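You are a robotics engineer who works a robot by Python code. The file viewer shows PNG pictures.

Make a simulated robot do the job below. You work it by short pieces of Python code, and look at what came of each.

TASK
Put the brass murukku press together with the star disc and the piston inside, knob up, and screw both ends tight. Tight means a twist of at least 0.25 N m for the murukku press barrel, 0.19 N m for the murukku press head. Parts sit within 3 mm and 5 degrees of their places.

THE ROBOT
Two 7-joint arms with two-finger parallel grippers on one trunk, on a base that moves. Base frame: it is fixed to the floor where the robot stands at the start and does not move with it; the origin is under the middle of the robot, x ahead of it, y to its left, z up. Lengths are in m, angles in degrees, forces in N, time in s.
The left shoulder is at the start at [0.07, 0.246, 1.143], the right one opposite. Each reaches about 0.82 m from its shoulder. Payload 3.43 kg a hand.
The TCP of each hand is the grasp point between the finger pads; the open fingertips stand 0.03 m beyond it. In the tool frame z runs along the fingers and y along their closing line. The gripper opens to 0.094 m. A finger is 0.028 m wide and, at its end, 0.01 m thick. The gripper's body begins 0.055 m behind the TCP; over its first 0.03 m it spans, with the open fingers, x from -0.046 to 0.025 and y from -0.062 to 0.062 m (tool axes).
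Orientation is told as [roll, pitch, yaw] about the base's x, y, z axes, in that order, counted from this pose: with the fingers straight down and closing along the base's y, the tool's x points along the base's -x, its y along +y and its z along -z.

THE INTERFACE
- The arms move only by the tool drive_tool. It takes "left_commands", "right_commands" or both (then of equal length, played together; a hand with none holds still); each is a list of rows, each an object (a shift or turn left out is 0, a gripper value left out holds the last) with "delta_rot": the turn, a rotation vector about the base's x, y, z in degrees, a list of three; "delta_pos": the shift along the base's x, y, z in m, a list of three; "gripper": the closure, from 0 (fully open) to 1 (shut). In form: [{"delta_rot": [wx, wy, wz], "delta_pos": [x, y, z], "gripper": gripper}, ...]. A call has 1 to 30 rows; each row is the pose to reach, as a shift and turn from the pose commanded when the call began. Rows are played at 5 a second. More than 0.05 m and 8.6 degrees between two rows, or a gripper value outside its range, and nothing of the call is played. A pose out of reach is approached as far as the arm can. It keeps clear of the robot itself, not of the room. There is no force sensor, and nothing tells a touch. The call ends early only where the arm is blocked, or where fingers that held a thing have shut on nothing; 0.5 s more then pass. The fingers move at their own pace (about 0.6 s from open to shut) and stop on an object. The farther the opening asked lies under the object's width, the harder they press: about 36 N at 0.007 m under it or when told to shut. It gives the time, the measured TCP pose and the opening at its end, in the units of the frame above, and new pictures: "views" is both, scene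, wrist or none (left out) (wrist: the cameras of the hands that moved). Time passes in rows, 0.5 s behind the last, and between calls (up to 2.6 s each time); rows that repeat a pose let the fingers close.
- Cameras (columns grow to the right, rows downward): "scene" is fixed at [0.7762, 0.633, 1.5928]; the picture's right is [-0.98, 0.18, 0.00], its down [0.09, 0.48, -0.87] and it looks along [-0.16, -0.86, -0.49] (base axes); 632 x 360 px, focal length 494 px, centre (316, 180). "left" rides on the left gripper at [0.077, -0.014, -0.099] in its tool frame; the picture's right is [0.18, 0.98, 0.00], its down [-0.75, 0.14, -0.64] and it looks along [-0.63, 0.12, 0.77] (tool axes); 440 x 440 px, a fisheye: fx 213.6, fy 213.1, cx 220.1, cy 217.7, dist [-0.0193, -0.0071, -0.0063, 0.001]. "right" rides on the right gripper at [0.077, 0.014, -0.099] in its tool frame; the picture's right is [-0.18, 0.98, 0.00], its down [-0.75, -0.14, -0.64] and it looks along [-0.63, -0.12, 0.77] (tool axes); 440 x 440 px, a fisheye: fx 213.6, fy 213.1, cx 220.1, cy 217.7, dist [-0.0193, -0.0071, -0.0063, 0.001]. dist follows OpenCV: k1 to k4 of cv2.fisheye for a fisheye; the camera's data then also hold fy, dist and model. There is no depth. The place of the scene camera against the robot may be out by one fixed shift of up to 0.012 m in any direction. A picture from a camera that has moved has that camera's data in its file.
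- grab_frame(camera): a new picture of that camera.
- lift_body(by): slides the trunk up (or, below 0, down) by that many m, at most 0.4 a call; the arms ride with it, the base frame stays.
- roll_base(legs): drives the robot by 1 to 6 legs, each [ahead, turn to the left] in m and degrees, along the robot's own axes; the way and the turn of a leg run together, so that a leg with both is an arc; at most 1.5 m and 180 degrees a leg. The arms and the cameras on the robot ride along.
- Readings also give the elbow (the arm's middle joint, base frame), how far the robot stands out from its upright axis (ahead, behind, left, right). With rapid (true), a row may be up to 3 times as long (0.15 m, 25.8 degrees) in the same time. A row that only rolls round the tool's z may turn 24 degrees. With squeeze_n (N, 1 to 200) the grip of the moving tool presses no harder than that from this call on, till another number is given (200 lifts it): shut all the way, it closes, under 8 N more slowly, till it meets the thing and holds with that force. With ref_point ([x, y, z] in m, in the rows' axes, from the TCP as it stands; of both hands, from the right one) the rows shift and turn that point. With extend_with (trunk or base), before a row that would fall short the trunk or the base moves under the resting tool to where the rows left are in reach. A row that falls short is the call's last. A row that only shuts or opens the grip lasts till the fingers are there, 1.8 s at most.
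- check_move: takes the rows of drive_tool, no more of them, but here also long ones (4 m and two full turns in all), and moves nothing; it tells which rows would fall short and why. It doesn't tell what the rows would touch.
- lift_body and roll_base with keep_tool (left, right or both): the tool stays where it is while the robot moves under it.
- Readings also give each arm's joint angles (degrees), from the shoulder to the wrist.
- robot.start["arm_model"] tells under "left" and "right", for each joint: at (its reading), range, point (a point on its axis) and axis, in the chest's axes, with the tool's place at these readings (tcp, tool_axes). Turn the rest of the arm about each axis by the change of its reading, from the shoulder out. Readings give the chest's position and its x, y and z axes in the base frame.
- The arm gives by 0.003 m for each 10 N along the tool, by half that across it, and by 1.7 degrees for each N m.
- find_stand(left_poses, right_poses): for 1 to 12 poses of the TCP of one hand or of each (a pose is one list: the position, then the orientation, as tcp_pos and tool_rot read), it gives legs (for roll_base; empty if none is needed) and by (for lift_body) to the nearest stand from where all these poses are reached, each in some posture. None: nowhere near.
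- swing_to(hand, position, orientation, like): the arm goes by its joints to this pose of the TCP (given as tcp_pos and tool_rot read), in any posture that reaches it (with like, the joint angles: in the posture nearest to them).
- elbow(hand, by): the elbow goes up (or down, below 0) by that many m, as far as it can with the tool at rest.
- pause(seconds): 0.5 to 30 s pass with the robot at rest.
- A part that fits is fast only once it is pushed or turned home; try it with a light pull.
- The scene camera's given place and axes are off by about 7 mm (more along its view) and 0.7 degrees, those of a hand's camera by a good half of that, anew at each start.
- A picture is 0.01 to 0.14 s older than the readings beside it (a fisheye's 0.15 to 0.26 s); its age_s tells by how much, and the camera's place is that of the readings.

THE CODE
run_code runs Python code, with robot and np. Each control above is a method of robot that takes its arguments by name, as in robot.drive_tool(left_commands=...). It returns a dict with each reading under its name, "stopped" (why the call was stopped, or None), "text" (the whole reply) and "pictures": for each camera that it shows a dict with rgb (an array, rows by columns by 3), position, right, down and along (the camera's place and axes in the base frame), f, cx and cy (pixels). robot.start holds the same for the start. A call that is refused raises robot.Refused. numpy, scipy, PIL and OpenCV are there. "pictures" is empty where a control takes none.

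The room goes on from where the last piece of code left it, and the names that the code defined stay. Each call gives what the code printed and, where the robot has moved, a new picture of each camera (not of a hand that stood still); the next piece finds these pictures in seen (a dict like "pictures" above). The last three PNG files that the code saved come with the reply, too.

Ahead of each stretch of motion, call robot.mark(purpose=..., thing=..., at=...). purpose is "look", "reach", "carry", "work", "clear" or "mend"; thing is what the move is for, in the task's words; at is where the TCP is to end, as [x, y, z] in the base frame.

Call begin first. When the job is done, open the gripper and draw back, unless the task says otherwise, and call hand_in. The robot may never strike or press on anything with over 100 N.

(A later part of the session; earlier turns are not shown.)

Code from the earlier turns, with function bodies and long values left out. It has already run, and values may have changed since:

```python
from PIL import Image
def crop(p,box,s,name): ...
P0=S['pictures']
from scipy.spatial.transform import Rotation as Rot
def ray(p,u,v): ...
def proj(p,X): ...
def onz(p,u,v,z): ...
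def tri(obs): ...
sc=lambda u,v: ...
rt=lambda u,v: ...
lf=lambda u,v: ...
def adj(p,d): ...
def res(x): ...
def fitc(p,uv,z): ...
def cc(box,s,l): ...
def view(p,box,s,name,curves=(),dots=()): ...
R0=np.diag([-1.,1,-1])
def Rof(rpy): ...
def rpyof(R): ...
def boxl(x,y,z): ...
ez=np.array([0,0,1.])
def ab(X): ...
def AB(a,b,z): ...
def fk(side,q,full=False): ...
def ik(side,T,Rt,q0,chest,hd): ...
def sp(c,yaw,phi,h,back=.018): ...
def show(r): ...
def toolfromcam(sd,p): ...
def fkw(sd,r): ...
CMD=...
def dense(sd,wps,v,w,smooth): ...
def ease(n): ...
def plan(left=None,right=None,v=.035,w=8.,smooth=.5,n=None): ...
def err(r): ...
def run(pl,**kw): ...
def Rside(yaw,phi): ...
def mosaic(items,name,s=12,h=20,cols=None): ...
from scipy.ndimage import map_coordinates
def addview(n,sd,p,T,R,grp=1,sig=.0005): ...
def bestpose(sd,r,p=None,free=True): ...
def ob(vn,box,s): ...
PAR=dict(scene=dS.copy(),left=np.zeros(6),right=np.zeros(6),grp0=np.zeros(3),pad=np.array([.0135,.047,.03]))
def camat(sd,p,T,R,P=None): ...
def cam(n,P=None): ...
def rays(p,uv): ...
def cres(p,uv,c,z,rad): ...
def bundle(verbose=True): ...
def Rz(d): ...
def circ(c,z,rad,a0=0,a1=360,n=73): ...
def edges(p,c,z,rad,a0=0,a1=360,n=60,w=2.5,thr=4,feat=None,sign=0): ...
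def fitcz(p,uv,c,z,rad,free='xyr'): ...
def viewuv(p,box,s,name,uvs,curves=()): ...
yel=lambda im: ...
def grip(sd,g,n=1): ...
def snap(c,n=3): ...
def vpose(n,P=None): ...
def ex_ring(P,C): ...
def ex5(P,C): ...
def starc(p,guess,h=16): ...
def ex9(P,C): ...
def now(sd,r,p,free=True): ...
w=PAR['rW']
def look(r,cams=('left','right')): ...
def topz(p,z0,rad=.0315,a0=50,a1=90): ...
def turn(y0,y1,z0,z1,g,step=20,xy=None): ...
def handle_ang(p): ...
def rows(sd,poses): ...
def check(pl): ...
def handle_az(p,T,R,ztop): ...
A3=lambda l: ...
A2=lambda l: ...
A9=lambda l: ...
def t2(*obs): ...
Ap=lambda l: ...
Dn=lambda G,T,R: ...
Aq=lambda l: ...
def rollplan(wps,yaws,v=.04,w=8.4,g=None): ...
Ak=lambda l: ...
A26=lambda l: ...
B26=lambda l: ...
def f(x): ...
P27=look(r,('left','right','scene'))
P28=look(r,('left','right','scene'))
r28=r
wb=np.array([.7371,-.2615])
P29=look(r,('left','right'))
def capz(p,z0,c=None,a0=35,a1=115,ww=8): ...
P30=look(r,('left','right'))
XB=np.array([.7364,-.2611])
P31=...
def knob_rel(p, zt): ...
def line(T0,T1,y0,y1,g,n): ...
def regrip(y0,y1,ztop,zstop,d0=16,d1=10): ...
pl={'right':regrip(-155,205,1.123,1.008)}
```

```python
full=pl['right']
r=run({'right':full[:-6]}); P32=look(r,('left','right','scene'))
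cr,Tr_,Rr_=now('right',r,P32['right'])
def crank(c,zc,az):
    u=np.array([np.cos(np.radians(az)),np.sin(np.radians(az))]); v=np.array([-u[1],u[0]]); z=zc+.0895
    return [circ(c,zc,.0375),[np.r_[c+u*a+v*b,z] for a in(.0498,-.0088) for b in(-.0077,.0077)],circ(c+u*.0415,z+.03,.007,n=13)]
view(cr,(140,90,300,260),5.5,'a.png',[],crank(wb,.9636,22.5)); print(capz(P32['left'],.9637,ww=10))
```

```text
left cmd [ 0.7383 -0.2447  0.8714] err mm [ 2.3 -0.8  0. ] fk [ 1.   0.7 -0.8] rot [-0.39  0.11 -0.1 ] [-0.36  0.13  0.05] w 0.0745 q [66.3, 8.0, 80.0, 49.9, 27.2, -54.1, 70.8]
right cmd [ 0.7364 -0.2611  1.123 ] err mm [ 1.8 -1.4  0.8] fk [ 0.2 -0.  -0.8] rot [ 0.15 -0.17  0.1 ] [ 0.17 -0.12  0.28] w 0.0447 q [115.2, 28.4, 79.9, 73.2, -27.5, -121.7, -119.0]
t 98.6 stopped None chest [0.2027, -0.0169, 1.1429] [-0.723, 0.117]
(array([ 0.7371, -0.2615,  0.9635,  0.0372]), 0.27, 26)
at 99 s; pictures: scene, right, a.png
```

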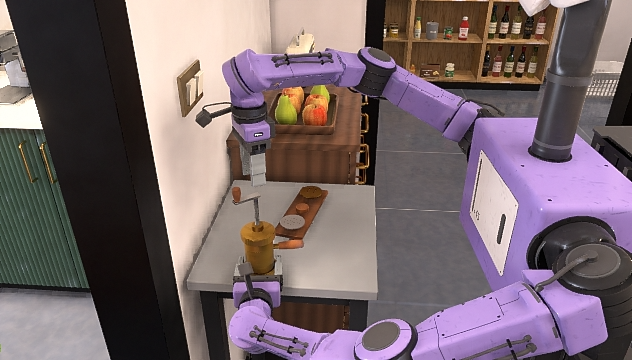

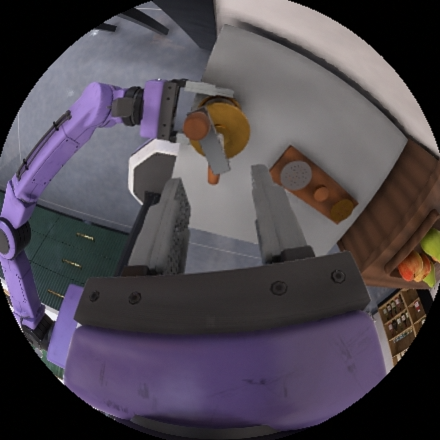

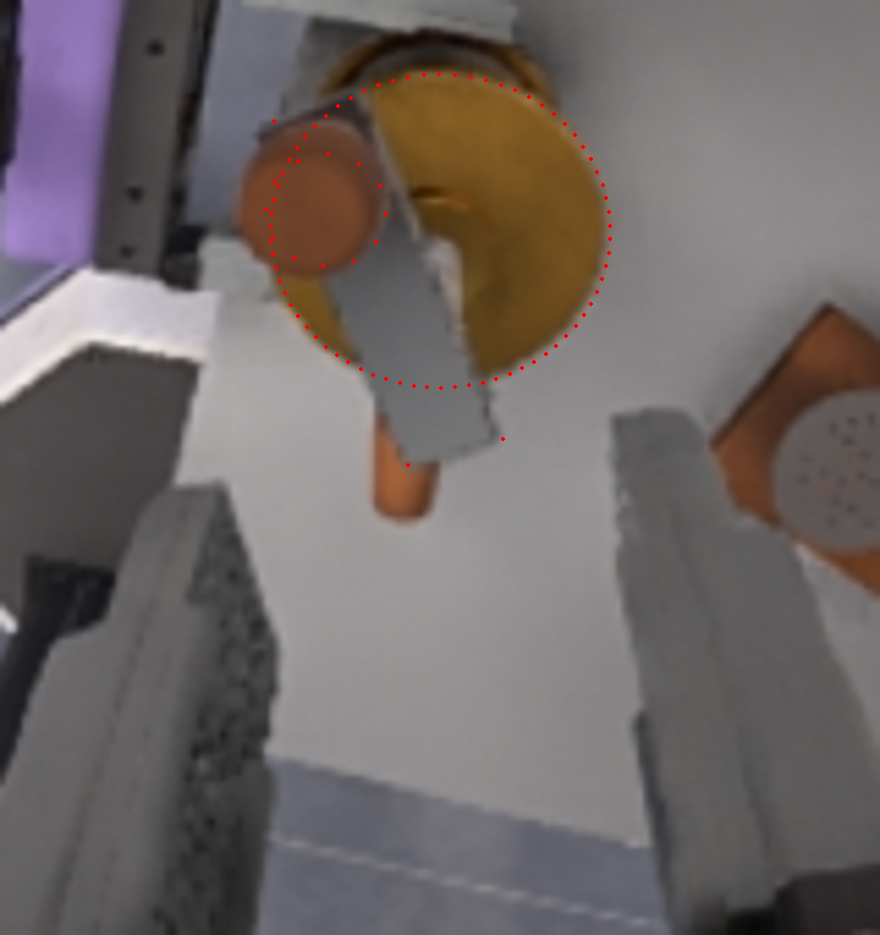

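```python
cl28=now('left',r28,P28['left'],False)[0]
g_=lambda p:dict(p,rgb=np.clip(255*(p['rgb']/255.)**.5,0,255).astype(np.uint8))
c_=np.array([.7376,-.2612])
ei=edges(cl28,c_,.9665,.0335,225,315,20,w=3,feat=lambda im:im[...,1]); en=edges(cl28,c_,.9665,.0335,45,120,20,w=4,feat=lambda im:im[...,1])
ec=edges(cl28,c_,.977,.0335,235,290,20,w=4,feat=lambda im:im[...,1]+im[...,2]-.5*im[...,0],thr=.8)
eb=edges(cl28,wb,.956,.0315,40,80,20,w=4,feat=lambda im:im[...,2])
print('far',fitcz(cl28,ei,c_,.9665,.0335,'z'),'near',fitcz(cl28,en,c_,.9665,.0335,'z'),'ceil',fitcz(cl28,ec,c_,.977,.0335,'z'),'barrel',fitcz(cl28,eb,wb,.956,.0315,'z'))
viewuv(g_(cl28),(165,0,345,90),6,'a.png',[ei,en,ec,eb])
c32=dict(cl28,rgb=P32['left']['rgb']); e2_=edges(c32,wb,.9485,.0372,55,110,20,w=4,feat=lambda im:im[...,0]); print('cap bottom',fitcz(c32,e2_,wb,.9485,.0372,'z'),capz(P32['left'],.9637,cl28))
viewuv(c32,(165,0,345,110),6,'b.png',[e2_])
```

```text
far (array([ 0.7376, -0.2612,  0.9649,  0.0335]), 0.26, 20) near (array([ 0.7376, -0.2612,  0.9674,  0.0335]), 0.22, 20) ceil (array([ 0.7376, -0.2612,  0.9775,  0.0335]), 0.14, 20) barrel (array([ 0.7371, -0.2615,  0.9563,  0.0315]), 0.05, 20)
cap bottom (array([ 0.7371, -0.2615,  0.9472,  0.0372]), 0.07, 20) (array([ 0.7371, -0.2615,  0.9635,  0.0372]), 0.29, 26)
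at 99 s; pictures: a.png, b.png
```

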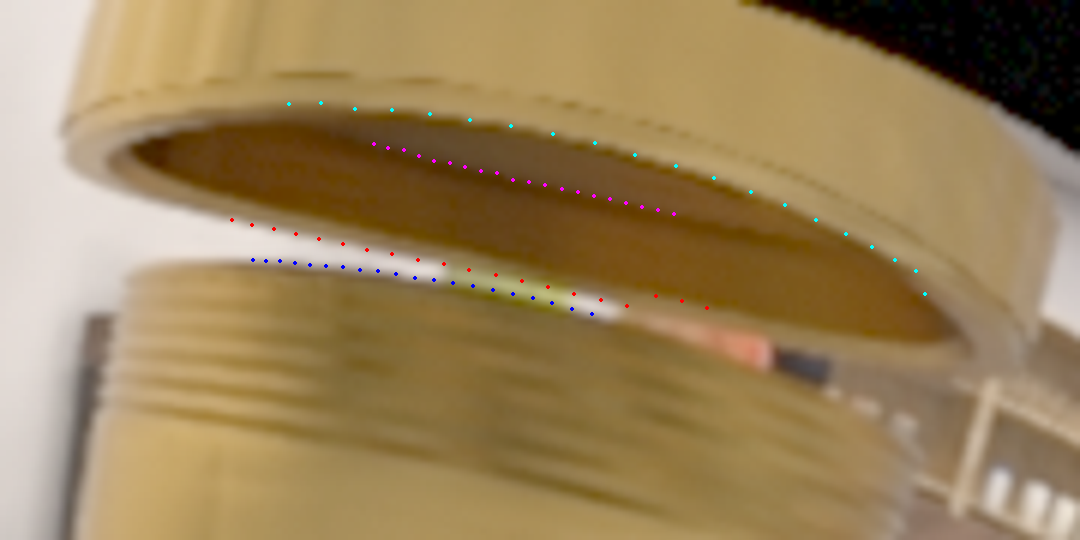

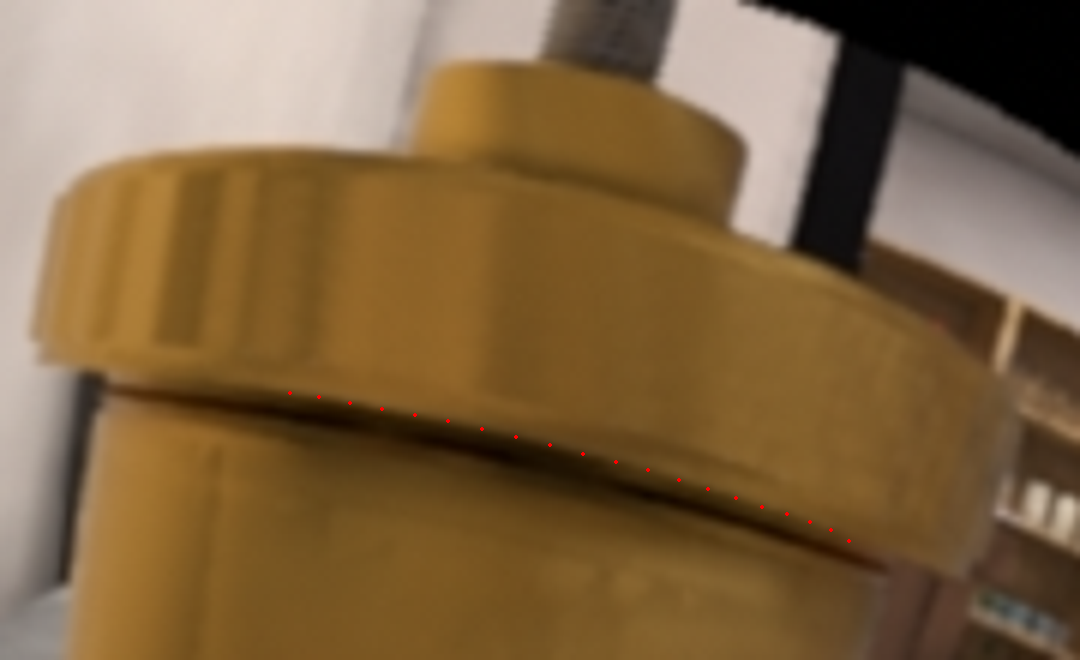

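```python
def down(y1,zg):
    y0=rpyof(CMD['right'][1])[2]; y0+=360*np.round((y1-y0)/360)
    p=line(CMD['right'][0],np.r_[XB,zg+.004],y0,y1,.52,6); T=np.r_[XB,zg]; R=Rof([0,0,y1])
    return p+[(T,R,.52),(T,R,.52),(T,R,1.)]
pl={'right':down(208,1.0)}
if check(pl):
    r=run(pl); P33=look(r,('right',)); print(knob_rel(P33['right'],.07))
    assert .023<r['right_width']<.027
    pl={'right':turn(208,-152,1.0,.9972,1.,20,XB)}
    if check(pl):
        r=run(pl); P34=look(r); print(capz(P34['left'],.9616,ww=10),knob_rel(P34['right'],.07)); crop(P34['left'],(135,0,400,200),4,'a.png')
```

```text
9 rows: every row is in reach
left cmd [ 0.7383 -0.2447  0.8714] err mm [ 2.3 -0.8  0. ] fk [0.4 0.6 1. ] rot [-0.29  0.1   0.1 ] [-0.31  0.16 -0.  ] w 0.0745 q [66.5, 8.2, 79.9, 50.4, 27.2, -53.8, 70.8]
right cmd [ 0.7364 -0.2611  1.    ] err mm [ 3.8 -0.1  0. ] fk [0.8 1.  0.9] rot [0.22 0.01 0.  ] [0.2  0.02 0.15] w 0.0248 q [100.2, 32.5, 83.2, 81.3, -45.9, -109.4, -134.6]
t 101.0 stopped None chest [0.2019, -0.0172, 1.1434] [-0.723, 0.117]
-1.2
20 rows: every row is in reach
left cmd [ 0.7383 -0.2447  0.8714] err mm [ 2.3 -0.8  0. ] fk [0.8 0.4 1. ] rot [-0.19  0.09 -0.1 ] [-0.3   0.18  0.  ] w 0.0745 q [66.5, 8.1, 79.9, 50.2, 27.2, -53.9, 70.9]
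right cmd [ 0.7364 -0.2611  0.9972] err mm [2.2 0.  0.8] fk [0.8 0.3 1.9] rot [ 0.32 -0.17 -0.2 ] [ 0.27 -0.24 -0.21] w 0.0248 q [139.8, -7.8, 7.9, 81.6, 19.7, -67.3, 171.0]
t 105.4 stopped None chest [0.202, -0.0167, 1.1435] [-0.723, 0.117]
(array([ 0.7371, -0.2615,  0.9616,  0.0372]), 0.47, 29) -1.4
at 105 s; pictures: scene, right, a.png
```

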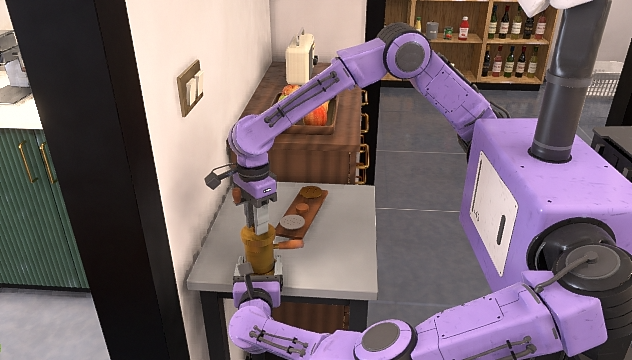

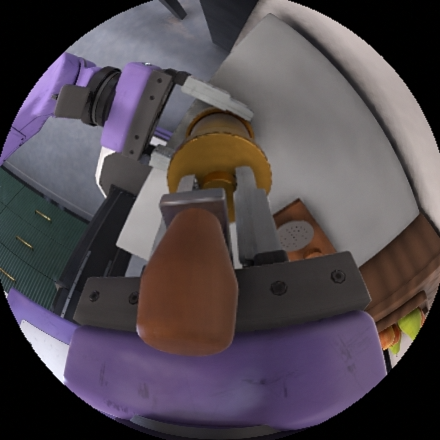

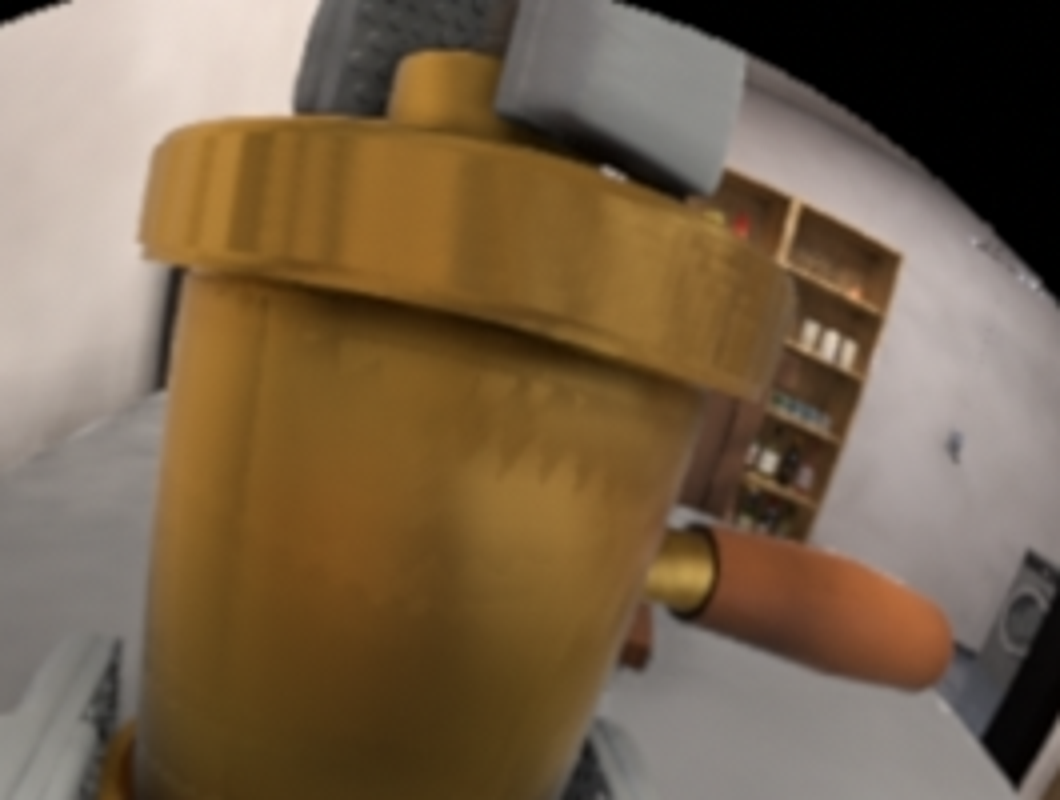

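```python
def rim(yaw,zc,th=25,back=0.,zc_tool=.0205):
    R=Rz(yaw)@Rot.from_euler('y',th,degrees=True).as_matrix()@R0
    return np.r_[XB,zc]-R[:,2]*(zc_tool+back),R
def headpts(zc,az):
    u=np.array([np.cos(np.radians(az)),np.sin(np.radians(az))]); v=np.array([-u[1],u[0]]); z=zc+.0895; c=XB
    P=[circ(c,zz,.005,n=9) for zz in np.linspace(zc,z,20)]+[circ(c+u*.0415,z+h,rr,n=13) for h,rr in((.003,.007),(.012,.009),(.022,.0095),(.031,.009))]
    P+=[np.array([np.r_[c+u*a+v*b,z-k] for a in np.linspace(-.0088,.0498,12) for b in(-.0077,.0077) for k in(0,.004)])]
    return np.concatenate(P)
def clearance(T,R,g,P):
    wd=max(.047*(1-g),.0125 if abs(R[2,2])>.999 else .038); X=(P-T)@R
    B=[((-.025,.025),(-.062,.062),(-.1,-.055)),((-.046,0),(-.017,.017),(-.095,-.055)),((.073,.103),(0,.03),(-.135,-.094)),((-.042,.042),(-.042,.042),(-.2,-.1)),((-.016,.016),(wd,wd+.015),(-.055,.03)),((-.016,.016),(-wd-.015,-wd),(-.055,.03))]
    return np.round([1e3*np.linalg.norm(np.maximum(0,np.maximum(np.array(b)[:,0]-X,X-np.array(b)[:,1])),axis=1).min() for b in B]).astype(int)
zc=.9616-.008; Y3=212
T,R=rim(Y3,zc); print(T,R[:,0],R[:,2])
HP=headpts(.9616,23)
up=regrip(-152,205,1.123,1.0)[:-6]; up=[(T,R,g if i<2 else 0. if i>4 else .3) for i,(T,R,g) in enumerate(up)]
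save=CMD['right']; CMD['right']=list(up[-1])
dn=plan(right=[rim(Y3,zc,back=.06),rim(Y3,zc)],v=.022,w=7)['right']; CMD['right']=save
for p in up[:9]+dn: print(clearance(*p,HP))
for rel in(0,30,60): print(rel,clearance(*rim(Y3-rel,zc),1,HP))
test=[up[i] for i in(1,3,6,10,13,16,19,len(up)-1)]+dn[1::2]+[dn[-1]]+[(*rim(Y3-a,zc),1.) for a in range(20,241,20)]
check({'right':test})
```

```text
[ 0.7291 -0.2657  0.9722] [0.7686 0.4803 0.4226] [ 0.3584  0.224  -0.9063]
[ 3  3 25 17  3  4]
[ 3  3 25 17 13 14]
[ 7 13 31 27 23 24]
[15 35 57 58 22 24]
[ 55  63  97 100  20  23]
[ 86  91 127 131  31  48]
[ 96 100 137 141  32  56]
[ 96 100 138 141  29  55]
[ 96  99 139 141  18  55]
[ 92  98 133 137  50  41]
[ 81  88 122 125  46  42]
[ 68  79 108 111  41  38]
[61 72 93 98 41 37]
[57 59 81 90 42 37]
[42 51 71 86 42 40]
[25 40 52 68 42 41]
[ 8 31 32 48 42 42]
[ 6 29 17 33 42 42]
[ 4 27 12 28 42 42]
0 [ 4 27 12 28 33 33]
30 [ 4 27 14 27 33 33]
60 [ 4 27 25 27 33 33]
26 rows: every row is in reach
at 105 s; pictures: scene
```

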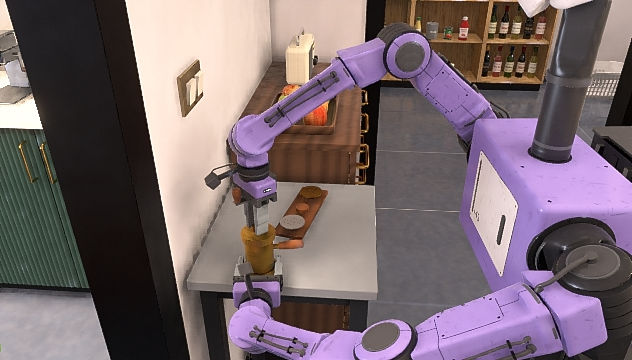

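```python
robot.mark(purpose='reach',thing='murukku press head',at=list(rim(Y3,zc)[0]))
if check({'right':up}):
    r=run({'right':up})
    if r['stopped'] is None and check({'right':dn+[dn[-1]]}):
        r=run({'right':dn+[dn[-1]]}); P35=look(r,('left','right','scene')); r35=r
        cr,Tr_,Rr_=now('right',r,P35['right']); view(cr,(100,100,330,400),3.5,'a.png',[],crank(wb,.9616,23))
        crop(P35['left'],(100,0,400,220),3.5,'b.png'); crop(P35['scene'],(200,110,330,290),5.5,'c.png')
```

```text
24 rows: every row is in reach
left cmd [ 0.7383 -0.2447  0.8714] err mm [ 2.4 -0.8  0. ] fk [1.1 0.3 1.9] rot [-0.49  0.12  0.  ] [-0.4   0.08  0.04] w 0.0745 q [66.5, 8.1, 80.0, 50.2, 27.2, -53.9, 70.8]
right cmd [ 0.7364 -0.2611  1.123 ] err mm [ 2.  -2.3 -1.8] fk [ 0.8 -0.2  1. ] rot [-0.03  0.1  -0.1 ] [ 0.12  0.03 -0.03] w 0.0938 q [110.5, 28.6, 87.3, 72.7, -29.1, -127.7, -114.1]
t 111.0 stopped None chest [0.2019, -0.0171, 1.1436] [-0.723, 0.117]
11 rows: every row is in reach
left cmd [ 0.7383 -0.2447  0.8714] err mm [ 2.4 -0.8  0. ] fk [0.3 0.4 0.7] rot [-0.39  0.11  0.2 ] [-0.4   0.15 -0.04] w 0.0745 q [66.3, 8.0, 80.0, 50.0, 27.2, -54.1, 70.8]
right cmd [ 0.7291 -0.2657  0.9722] err mm [ 2.2 -0.8 -0.1] fk [ 0.4 -0.4 -0.2] rot [-0.  -0.  -0.1] [ 0.    0.04 -0.06] w 0.0938 q [80.0, 50.3, 102.0, 103.0, -75.3, -84.2, -145.3]
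t 113.5 stopped None chest [0.2038, -0.0179, 1.1442] [-0.723, 0.117]
at 114 s; pictures: scene, right, a.png, b.png, c.png
```

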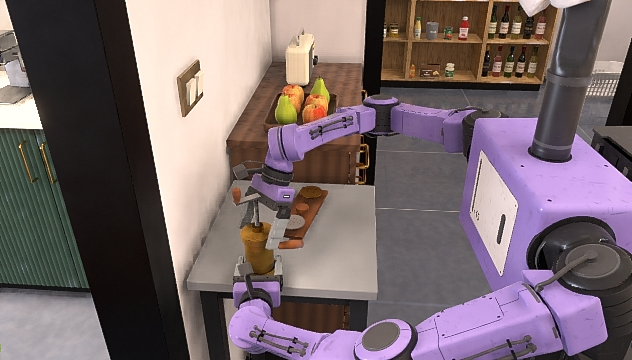

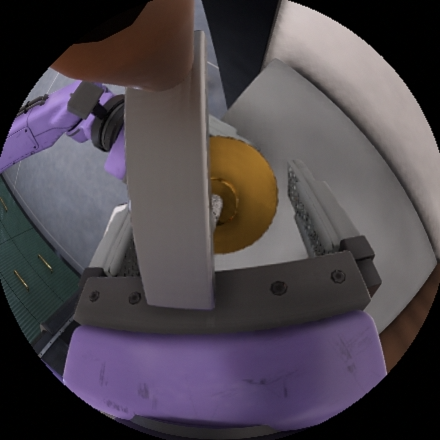

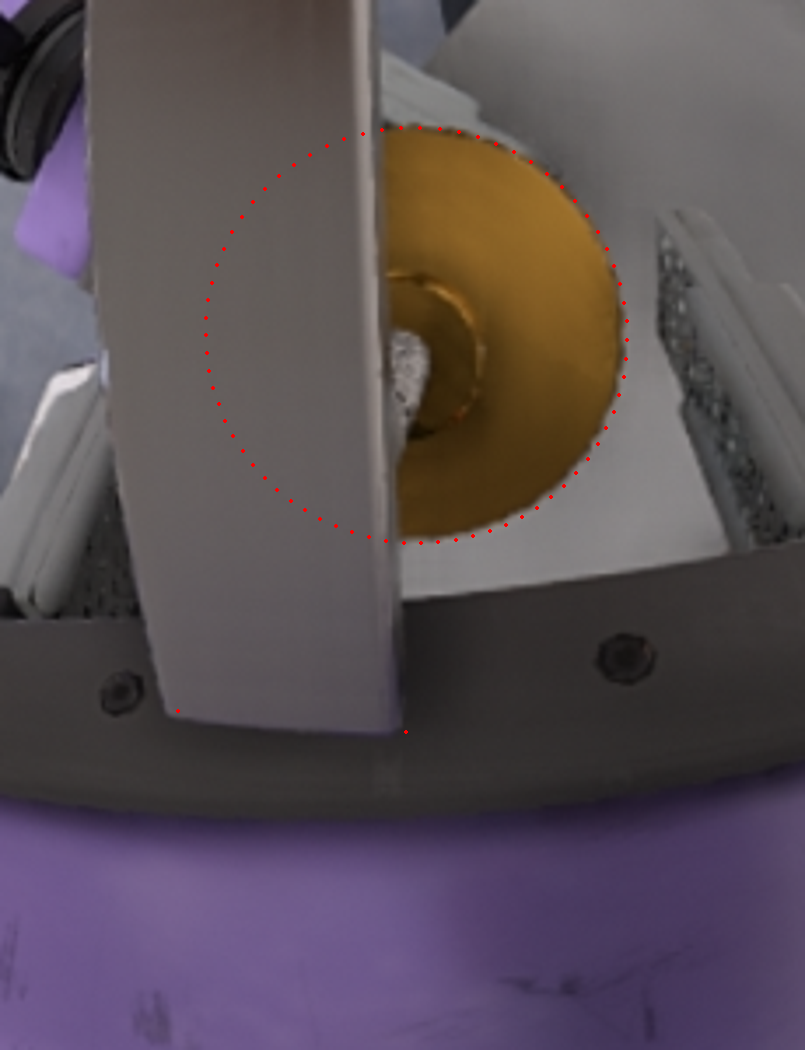

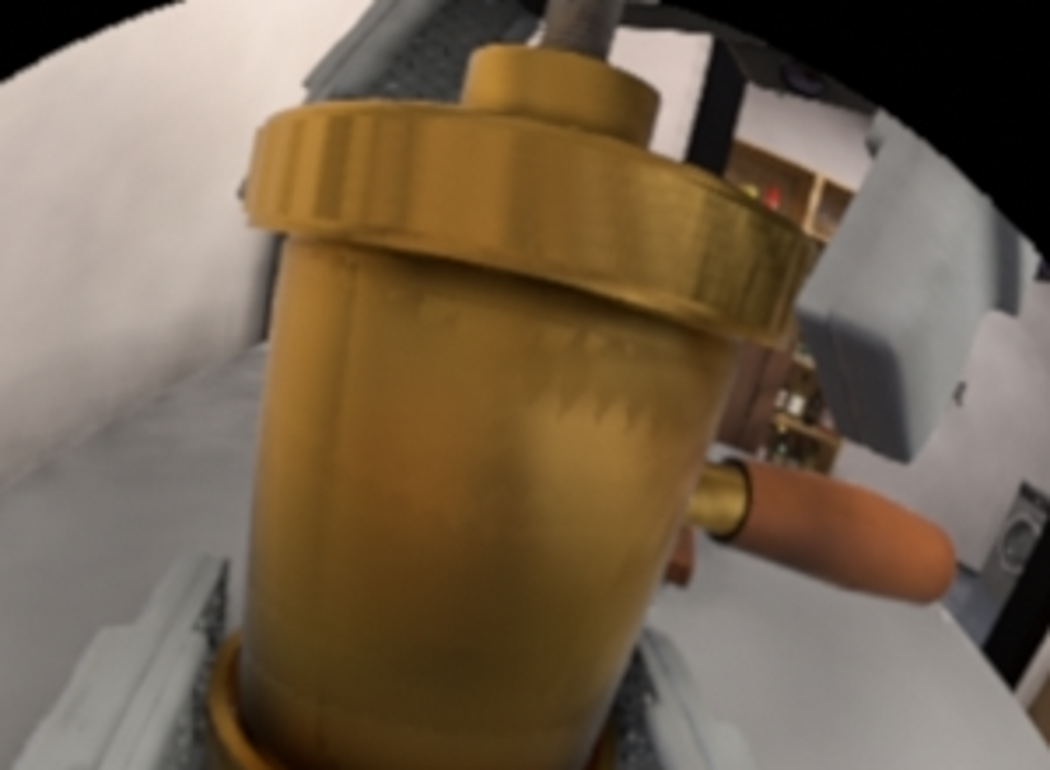

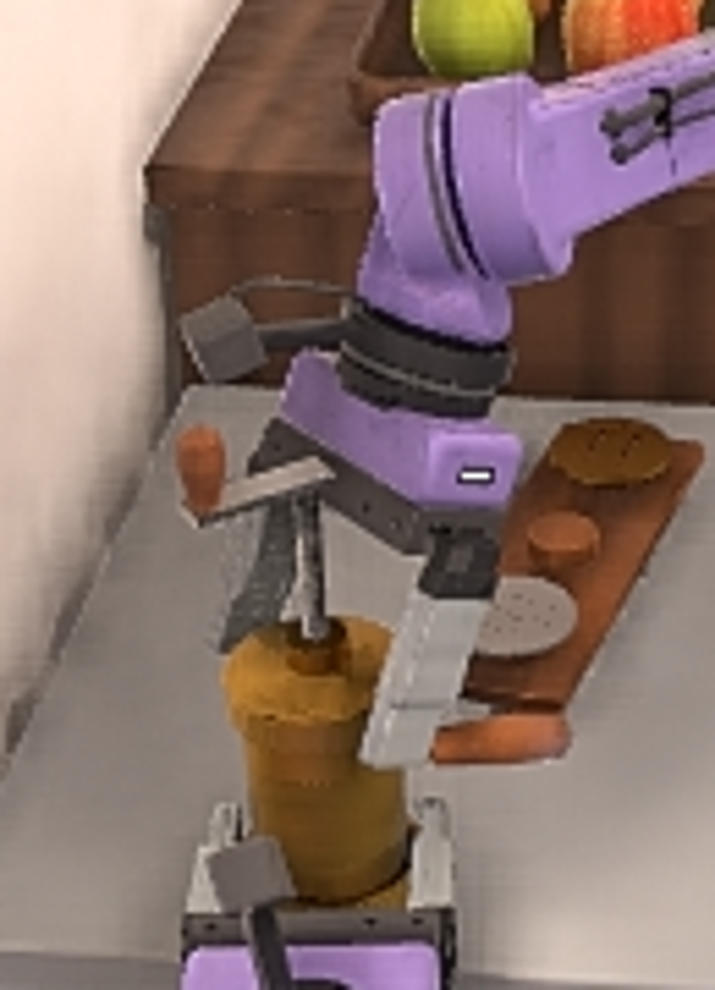

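```python
robot.mark(purpose='work',thing='murukku press head',at=list(rim(Y3-215,zc-.002)[0]))
pl={'right':grip('right',1.)+[(*rim(Y3-215*u,zc-.0018*u),1.) for u in ease(28)]}
if check(pl):
    r=run(pl,squeeze_n=24); P36=look(r,('left','right','scene')); r36=r
    print(capz(P36['left'],.9606,ww=10))
    cr,Tr_,Rr_=now('right',r,P36['right'],False); view(cr,(0,0,440,440),2.2,'a.png',[],crank(wb,.9605,23-215))
    crop(P36['left'],(100,0,400,300),3.3,'b.png')
```

```text
29 rows: every row is in reach
left cmd [ 0.7383 -0.2447  0.8714] err mm [ 1.4 -1.  -0.2] fk [-0.3  0.2  1.4] rot [ 0.01  0.08 -1.  ] [-0.    0.1  -0.86] w 0.0745 q [66.8, 7.7, 79.5, 49.5, 27.0, -55.0, 71.9]
right cmd [ 0.7451 -0.2616  0.9704] err mm [ 3.  -1.1 -0.3] fk [ 1.  -0.1  0.5] rot [ 0.09 -0.    0.66] [ 0.   -0.02  0.67] w 0.0753 q [103.9, 9.0, 54.4, 44.9, -2.6, -126.7, 65.0]
t 120.6 stopped None chest [0.2036, -0.0176, 1.1439] [-0.723, 0.117]
(array([ 0.7371, -0.2615,  0.9603,  0.0372]), 0.23, 8)
at 121 s; pictures: scene, right, a.png, b.png
```

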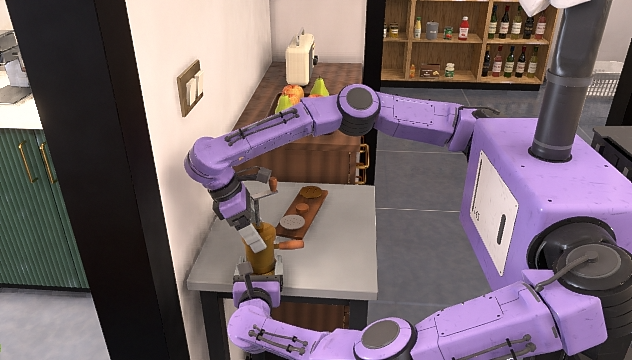

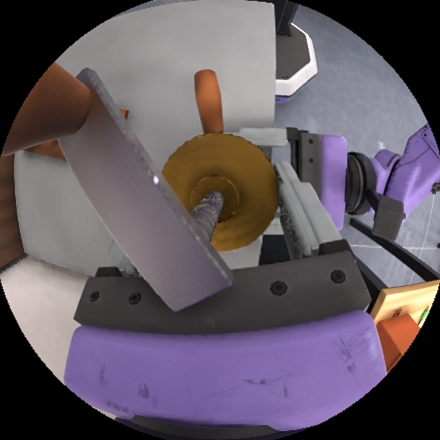

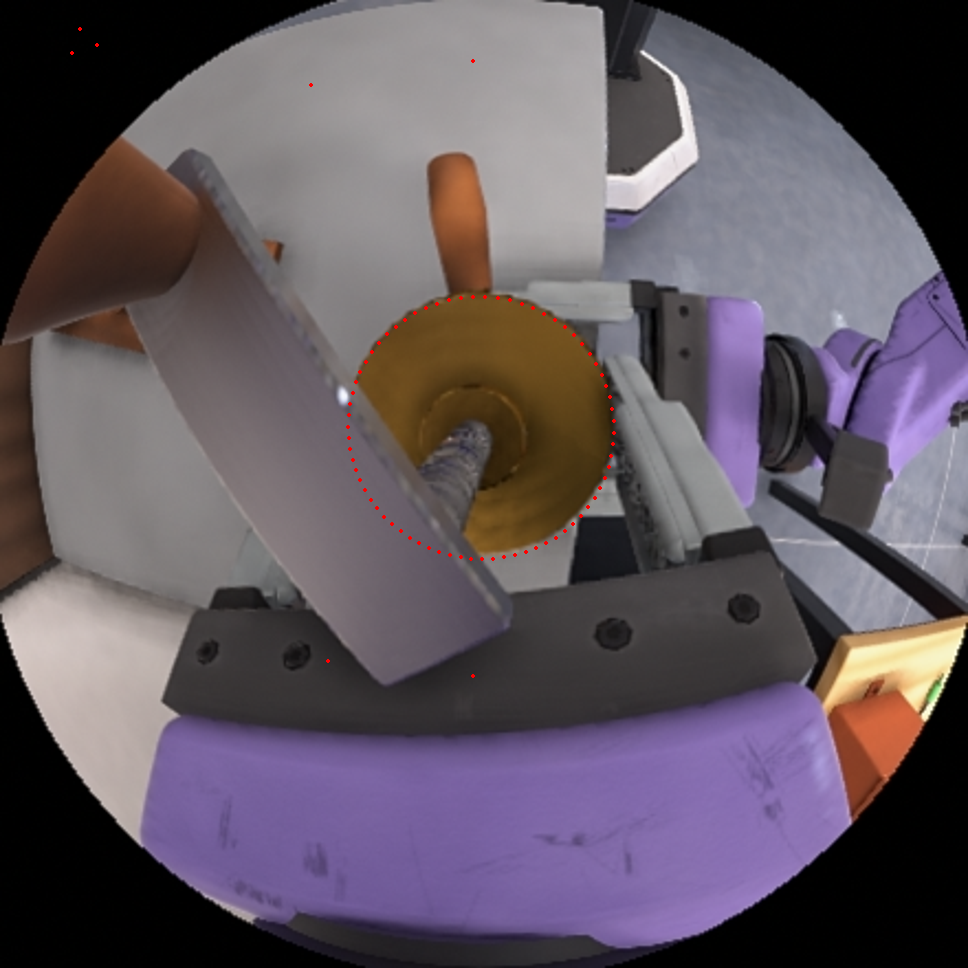

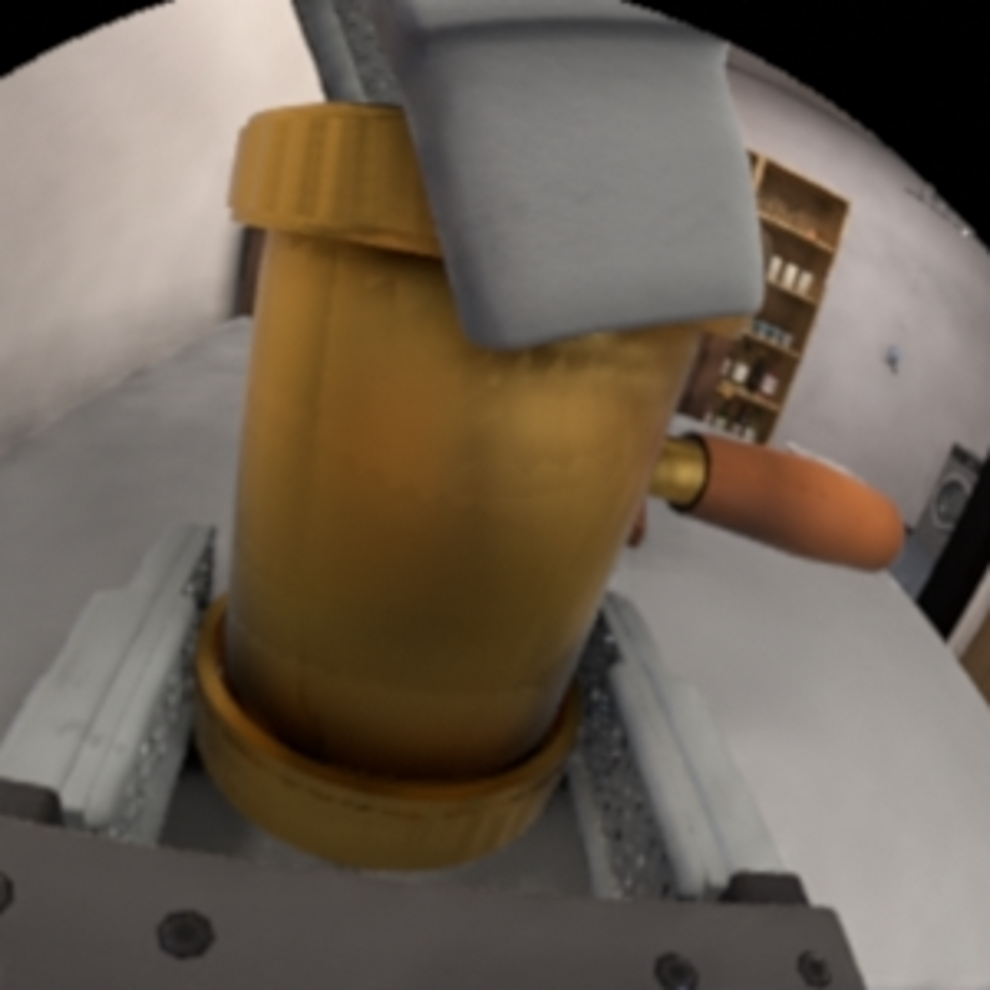

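```python
T,R,g=CMD['right']; Tseat=T.copy()
robot.mark(purpose='work',thing='murukku press head (light pull)',at=list(T+ez*.005))
r=run({'right':[(T+ez*d,R,1.) for d in(.0015,.0035,.005)]}); P37=look(r,('left','right'))
print(capz(P36['left'],.9606,a0=10,a1=50,ww=10),capz(P37['left'],.9606,a0=10,a1=50,ww=14))
Image.fromarray(np.concatenate([P36['left']['rgb'][0:290,130:390],P37['left']['rgb'][0:290,130:390]],1)).resize((1300,725),Image.BICUBIC).save('a.png')
cr,Tr_,Rr_=now('right',r,P37['right'],False)
view(cr,(0,0,440,440),2.2,'b.png',[],crank(wb,.9612,203))
```

```text
left cmd [ 0.7383 -0.2447  0.8714] err mm [ 2.4 -1.3  0.4] fk [-0.5 -0.1  1.4] rot [ 0.1  0.  -0.7] [-0.02 -0.07 -0.72] w 0.0745 q [66.9, 7.9, 79.5, 50.0, 27.0, -54.5, 71.5]
right cmd [ 0.7451 -0.2616  0.9754] err mm [ 2.9 -1.7 -4.9] fk [-0.  -0.6 -4.2] rot [-0.  -0.   0.5] [-0.08 -0.07  0.57] w 0.0753 q [104.3, 9.3, 54.2, 45.6, -2.6, -126.4, 65.1]
t 121.4 stopped None chest [0.2029, -0.0172, 1.143] [-0.723, 0.117]
(array([ 0.7371, -0.2615,  0.9603,  0.0372]), 0.12, 30) (array([ 0.7371, -0.2615,  0.9603,  0.0372]), 0.18, 30)
at 121 s; pictures: scene, a.png, b.png
```

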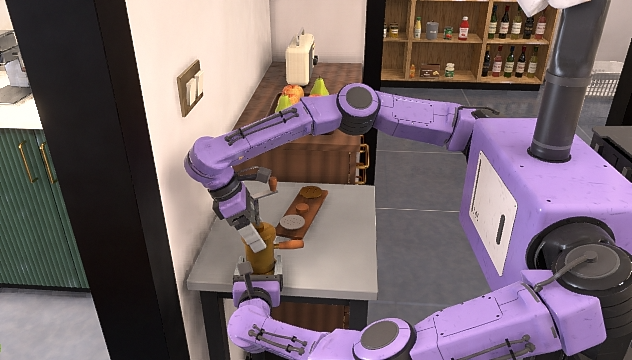

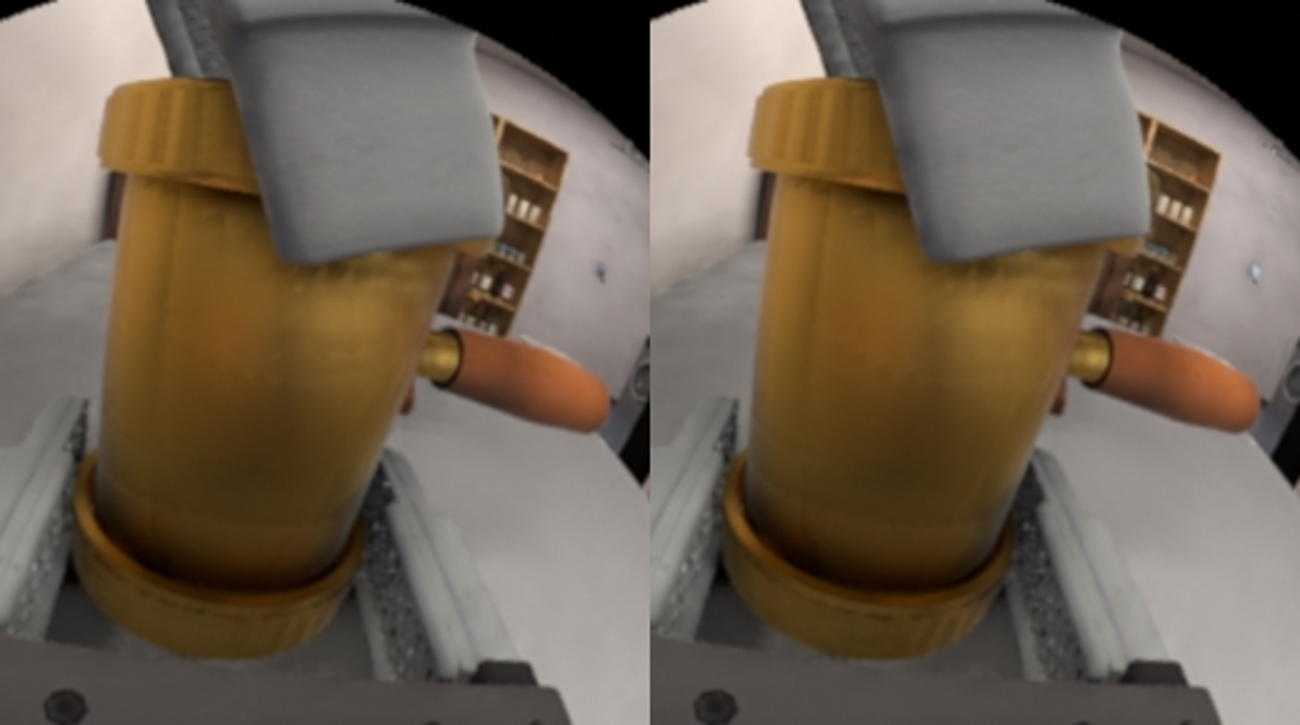

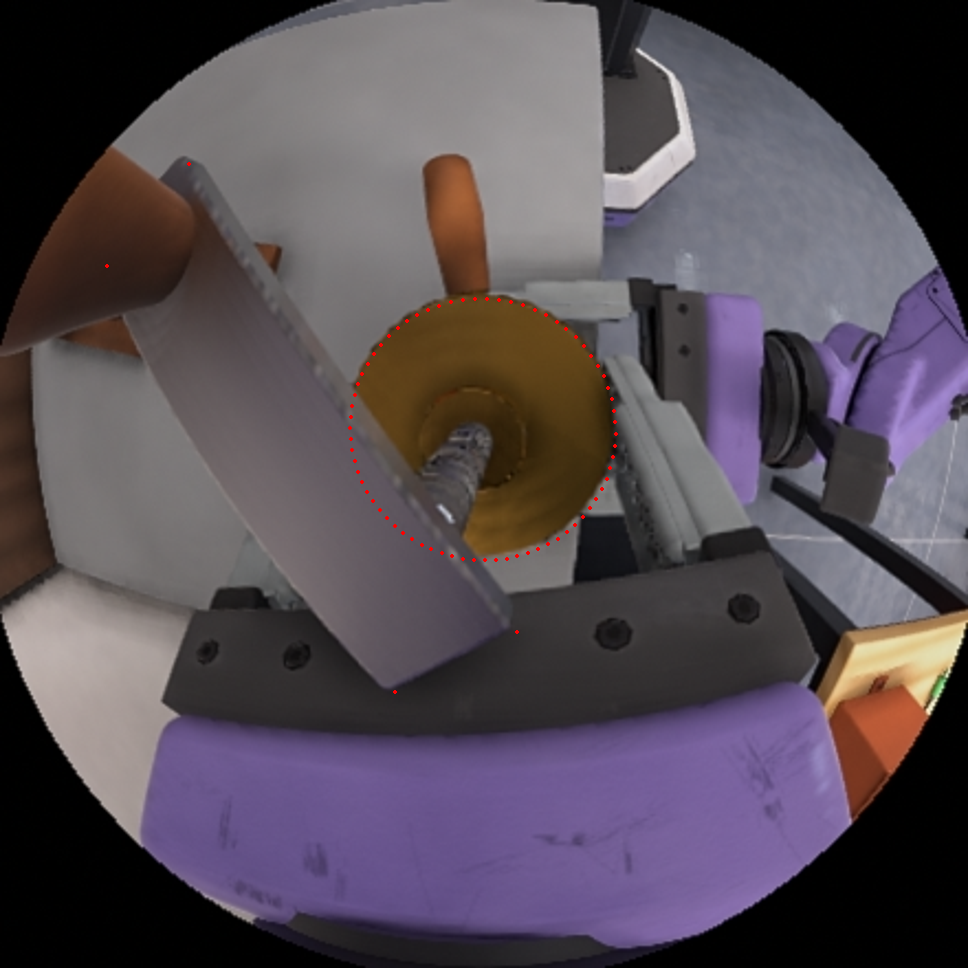

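```python
R=CMD['right'][1]; T0=Tseat+ez*.0005; Yn=Y3-215
save=CMD['right']; CMD['right']=[T0,R,0.]
Tend=np.array([.60,-.40,1.135])
out=plan(right=[(T0-R[:,2]*.03,R),(np.r_[XB+[.02,0],1.05],rim(Yn,0,12)[1]),(np.r_[XB+[.005,0],1.14],Rof([0,0,Yn])),(Tend,Rof([0,0,-10]))],v=.028,w=7,smooth=.4)['right']; CMD['right']=save
HP=headpts(.9605,203)
print([int(clearance(*p,HP).min()) for p in out])
print(max(ab(T+Rr@np.array([0,0,-.19]))[0] for T,Rr,g in out))
Tl,Rl,_=CMD['left']; n=len(out)
lp=[(Tl,Rl,1.)]*3+[(Tl,Rl,0.)]*4+[(Tl-Rl[:,2]*.10*u+ez*.02*u,Rl,0.) for u in ease(n-7)]
ok=check({'right':[(T0,R,1.),(T0,R,1.),(T0,R,0.)]+out,'left':[(Tl,Rl,1.)]*3+lp})
```

```text
[4, 10, 31, 35, 32, 32, 34, 43, 40, 29, 27, 28, 44, 66, 85, 91]
0.36285671667130764
19 rows: every row is in reach
at 121 s; pictures: scene
```

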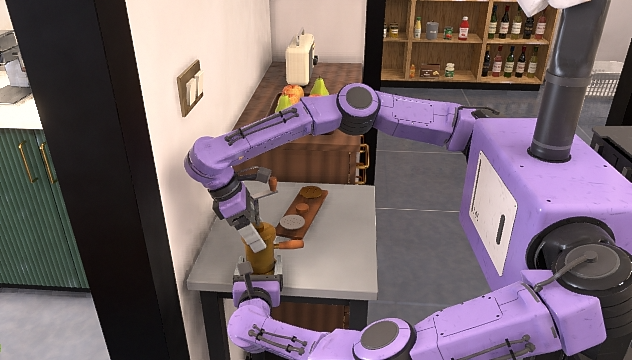

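```python
robot.mark(purpose='clear',thing='murukku press',at=list(Tend))
r=run({'right':[(T0,R,1.),(T0,R,1.),(T0,R,0.),(T0,R,0.)]+out,'left':[(Tl,Rl,1.)]*4+lp})
```

```text
left cmd [ 0.7523 -0.1458  0.8949] err mm [ 2.4 -1.   0.2] fk [0.3 0.6 0.8] rot [ 0.3 -0.   0. ] [ 0.23  0.09 -0.02] w 0.0935 q [70.9, 26.7, 78.2, 67.6, 27.4, -55.5, 72.3]
right cmd [ 0.6   -0.4    1.135] err mm [ 2.3 -0.8 -1.5] fk [ 0.7  0.1 -0.3] rot [-0.33 -0.15  0.2 ] [-0.26 -0.28  0.16] w 0.0943 q [147.8, 58.6, 49.9, 103.6, -22.1, -117.6, 75.6]
t 126.3 stopped None chest [0.2029, -0.0179, 1.1432] [-0.723, 0.117]
at 126 s; pictures: scene, right, left
```

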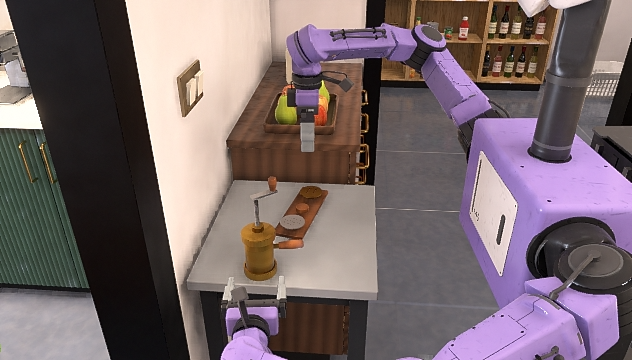

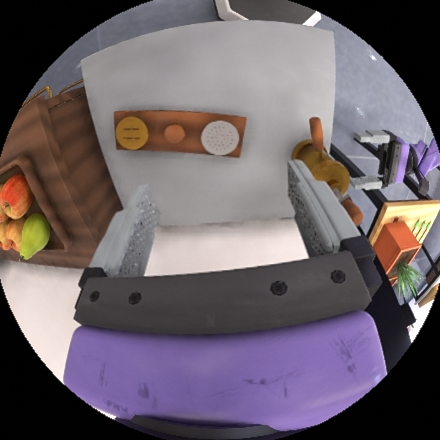

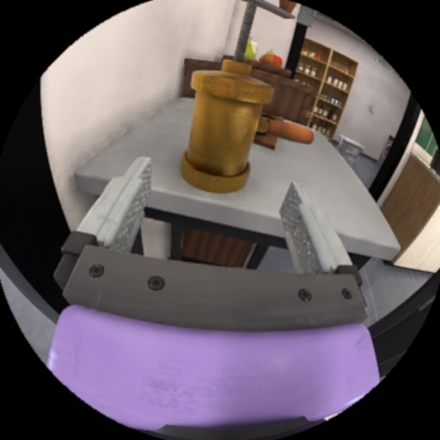

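```python
P38=look(r,('left','right','scene'))
cl,_,_=now('left',r,P38['left']); cr,_,_=now('right',r,P38['right'])
D=crank(wb,.9603,203)+[circ(wb,.9443,.0375),circ(w,.8506,.0379),circ(w,.8694,.037)]
view(cl,(130,0,330,260),4,'a.png',[],D)
view(cr,(150,80,420,290),4,'b.png',[],D+[circ(PAR['p_sieve'],.8724,.0323),circ(PAR['p_slot'],.8724,.0323)])
Image.fromarray(np.concatenate([P0['scene']['rgb'][20:310,165:395],P38['scene']['rgb'][20:310,165:395]],1)).resize((1380,870),Image.BICUBIC).save('c.png')
```

```text
at 126 s; pictures: a.png, b.png, c.png
```

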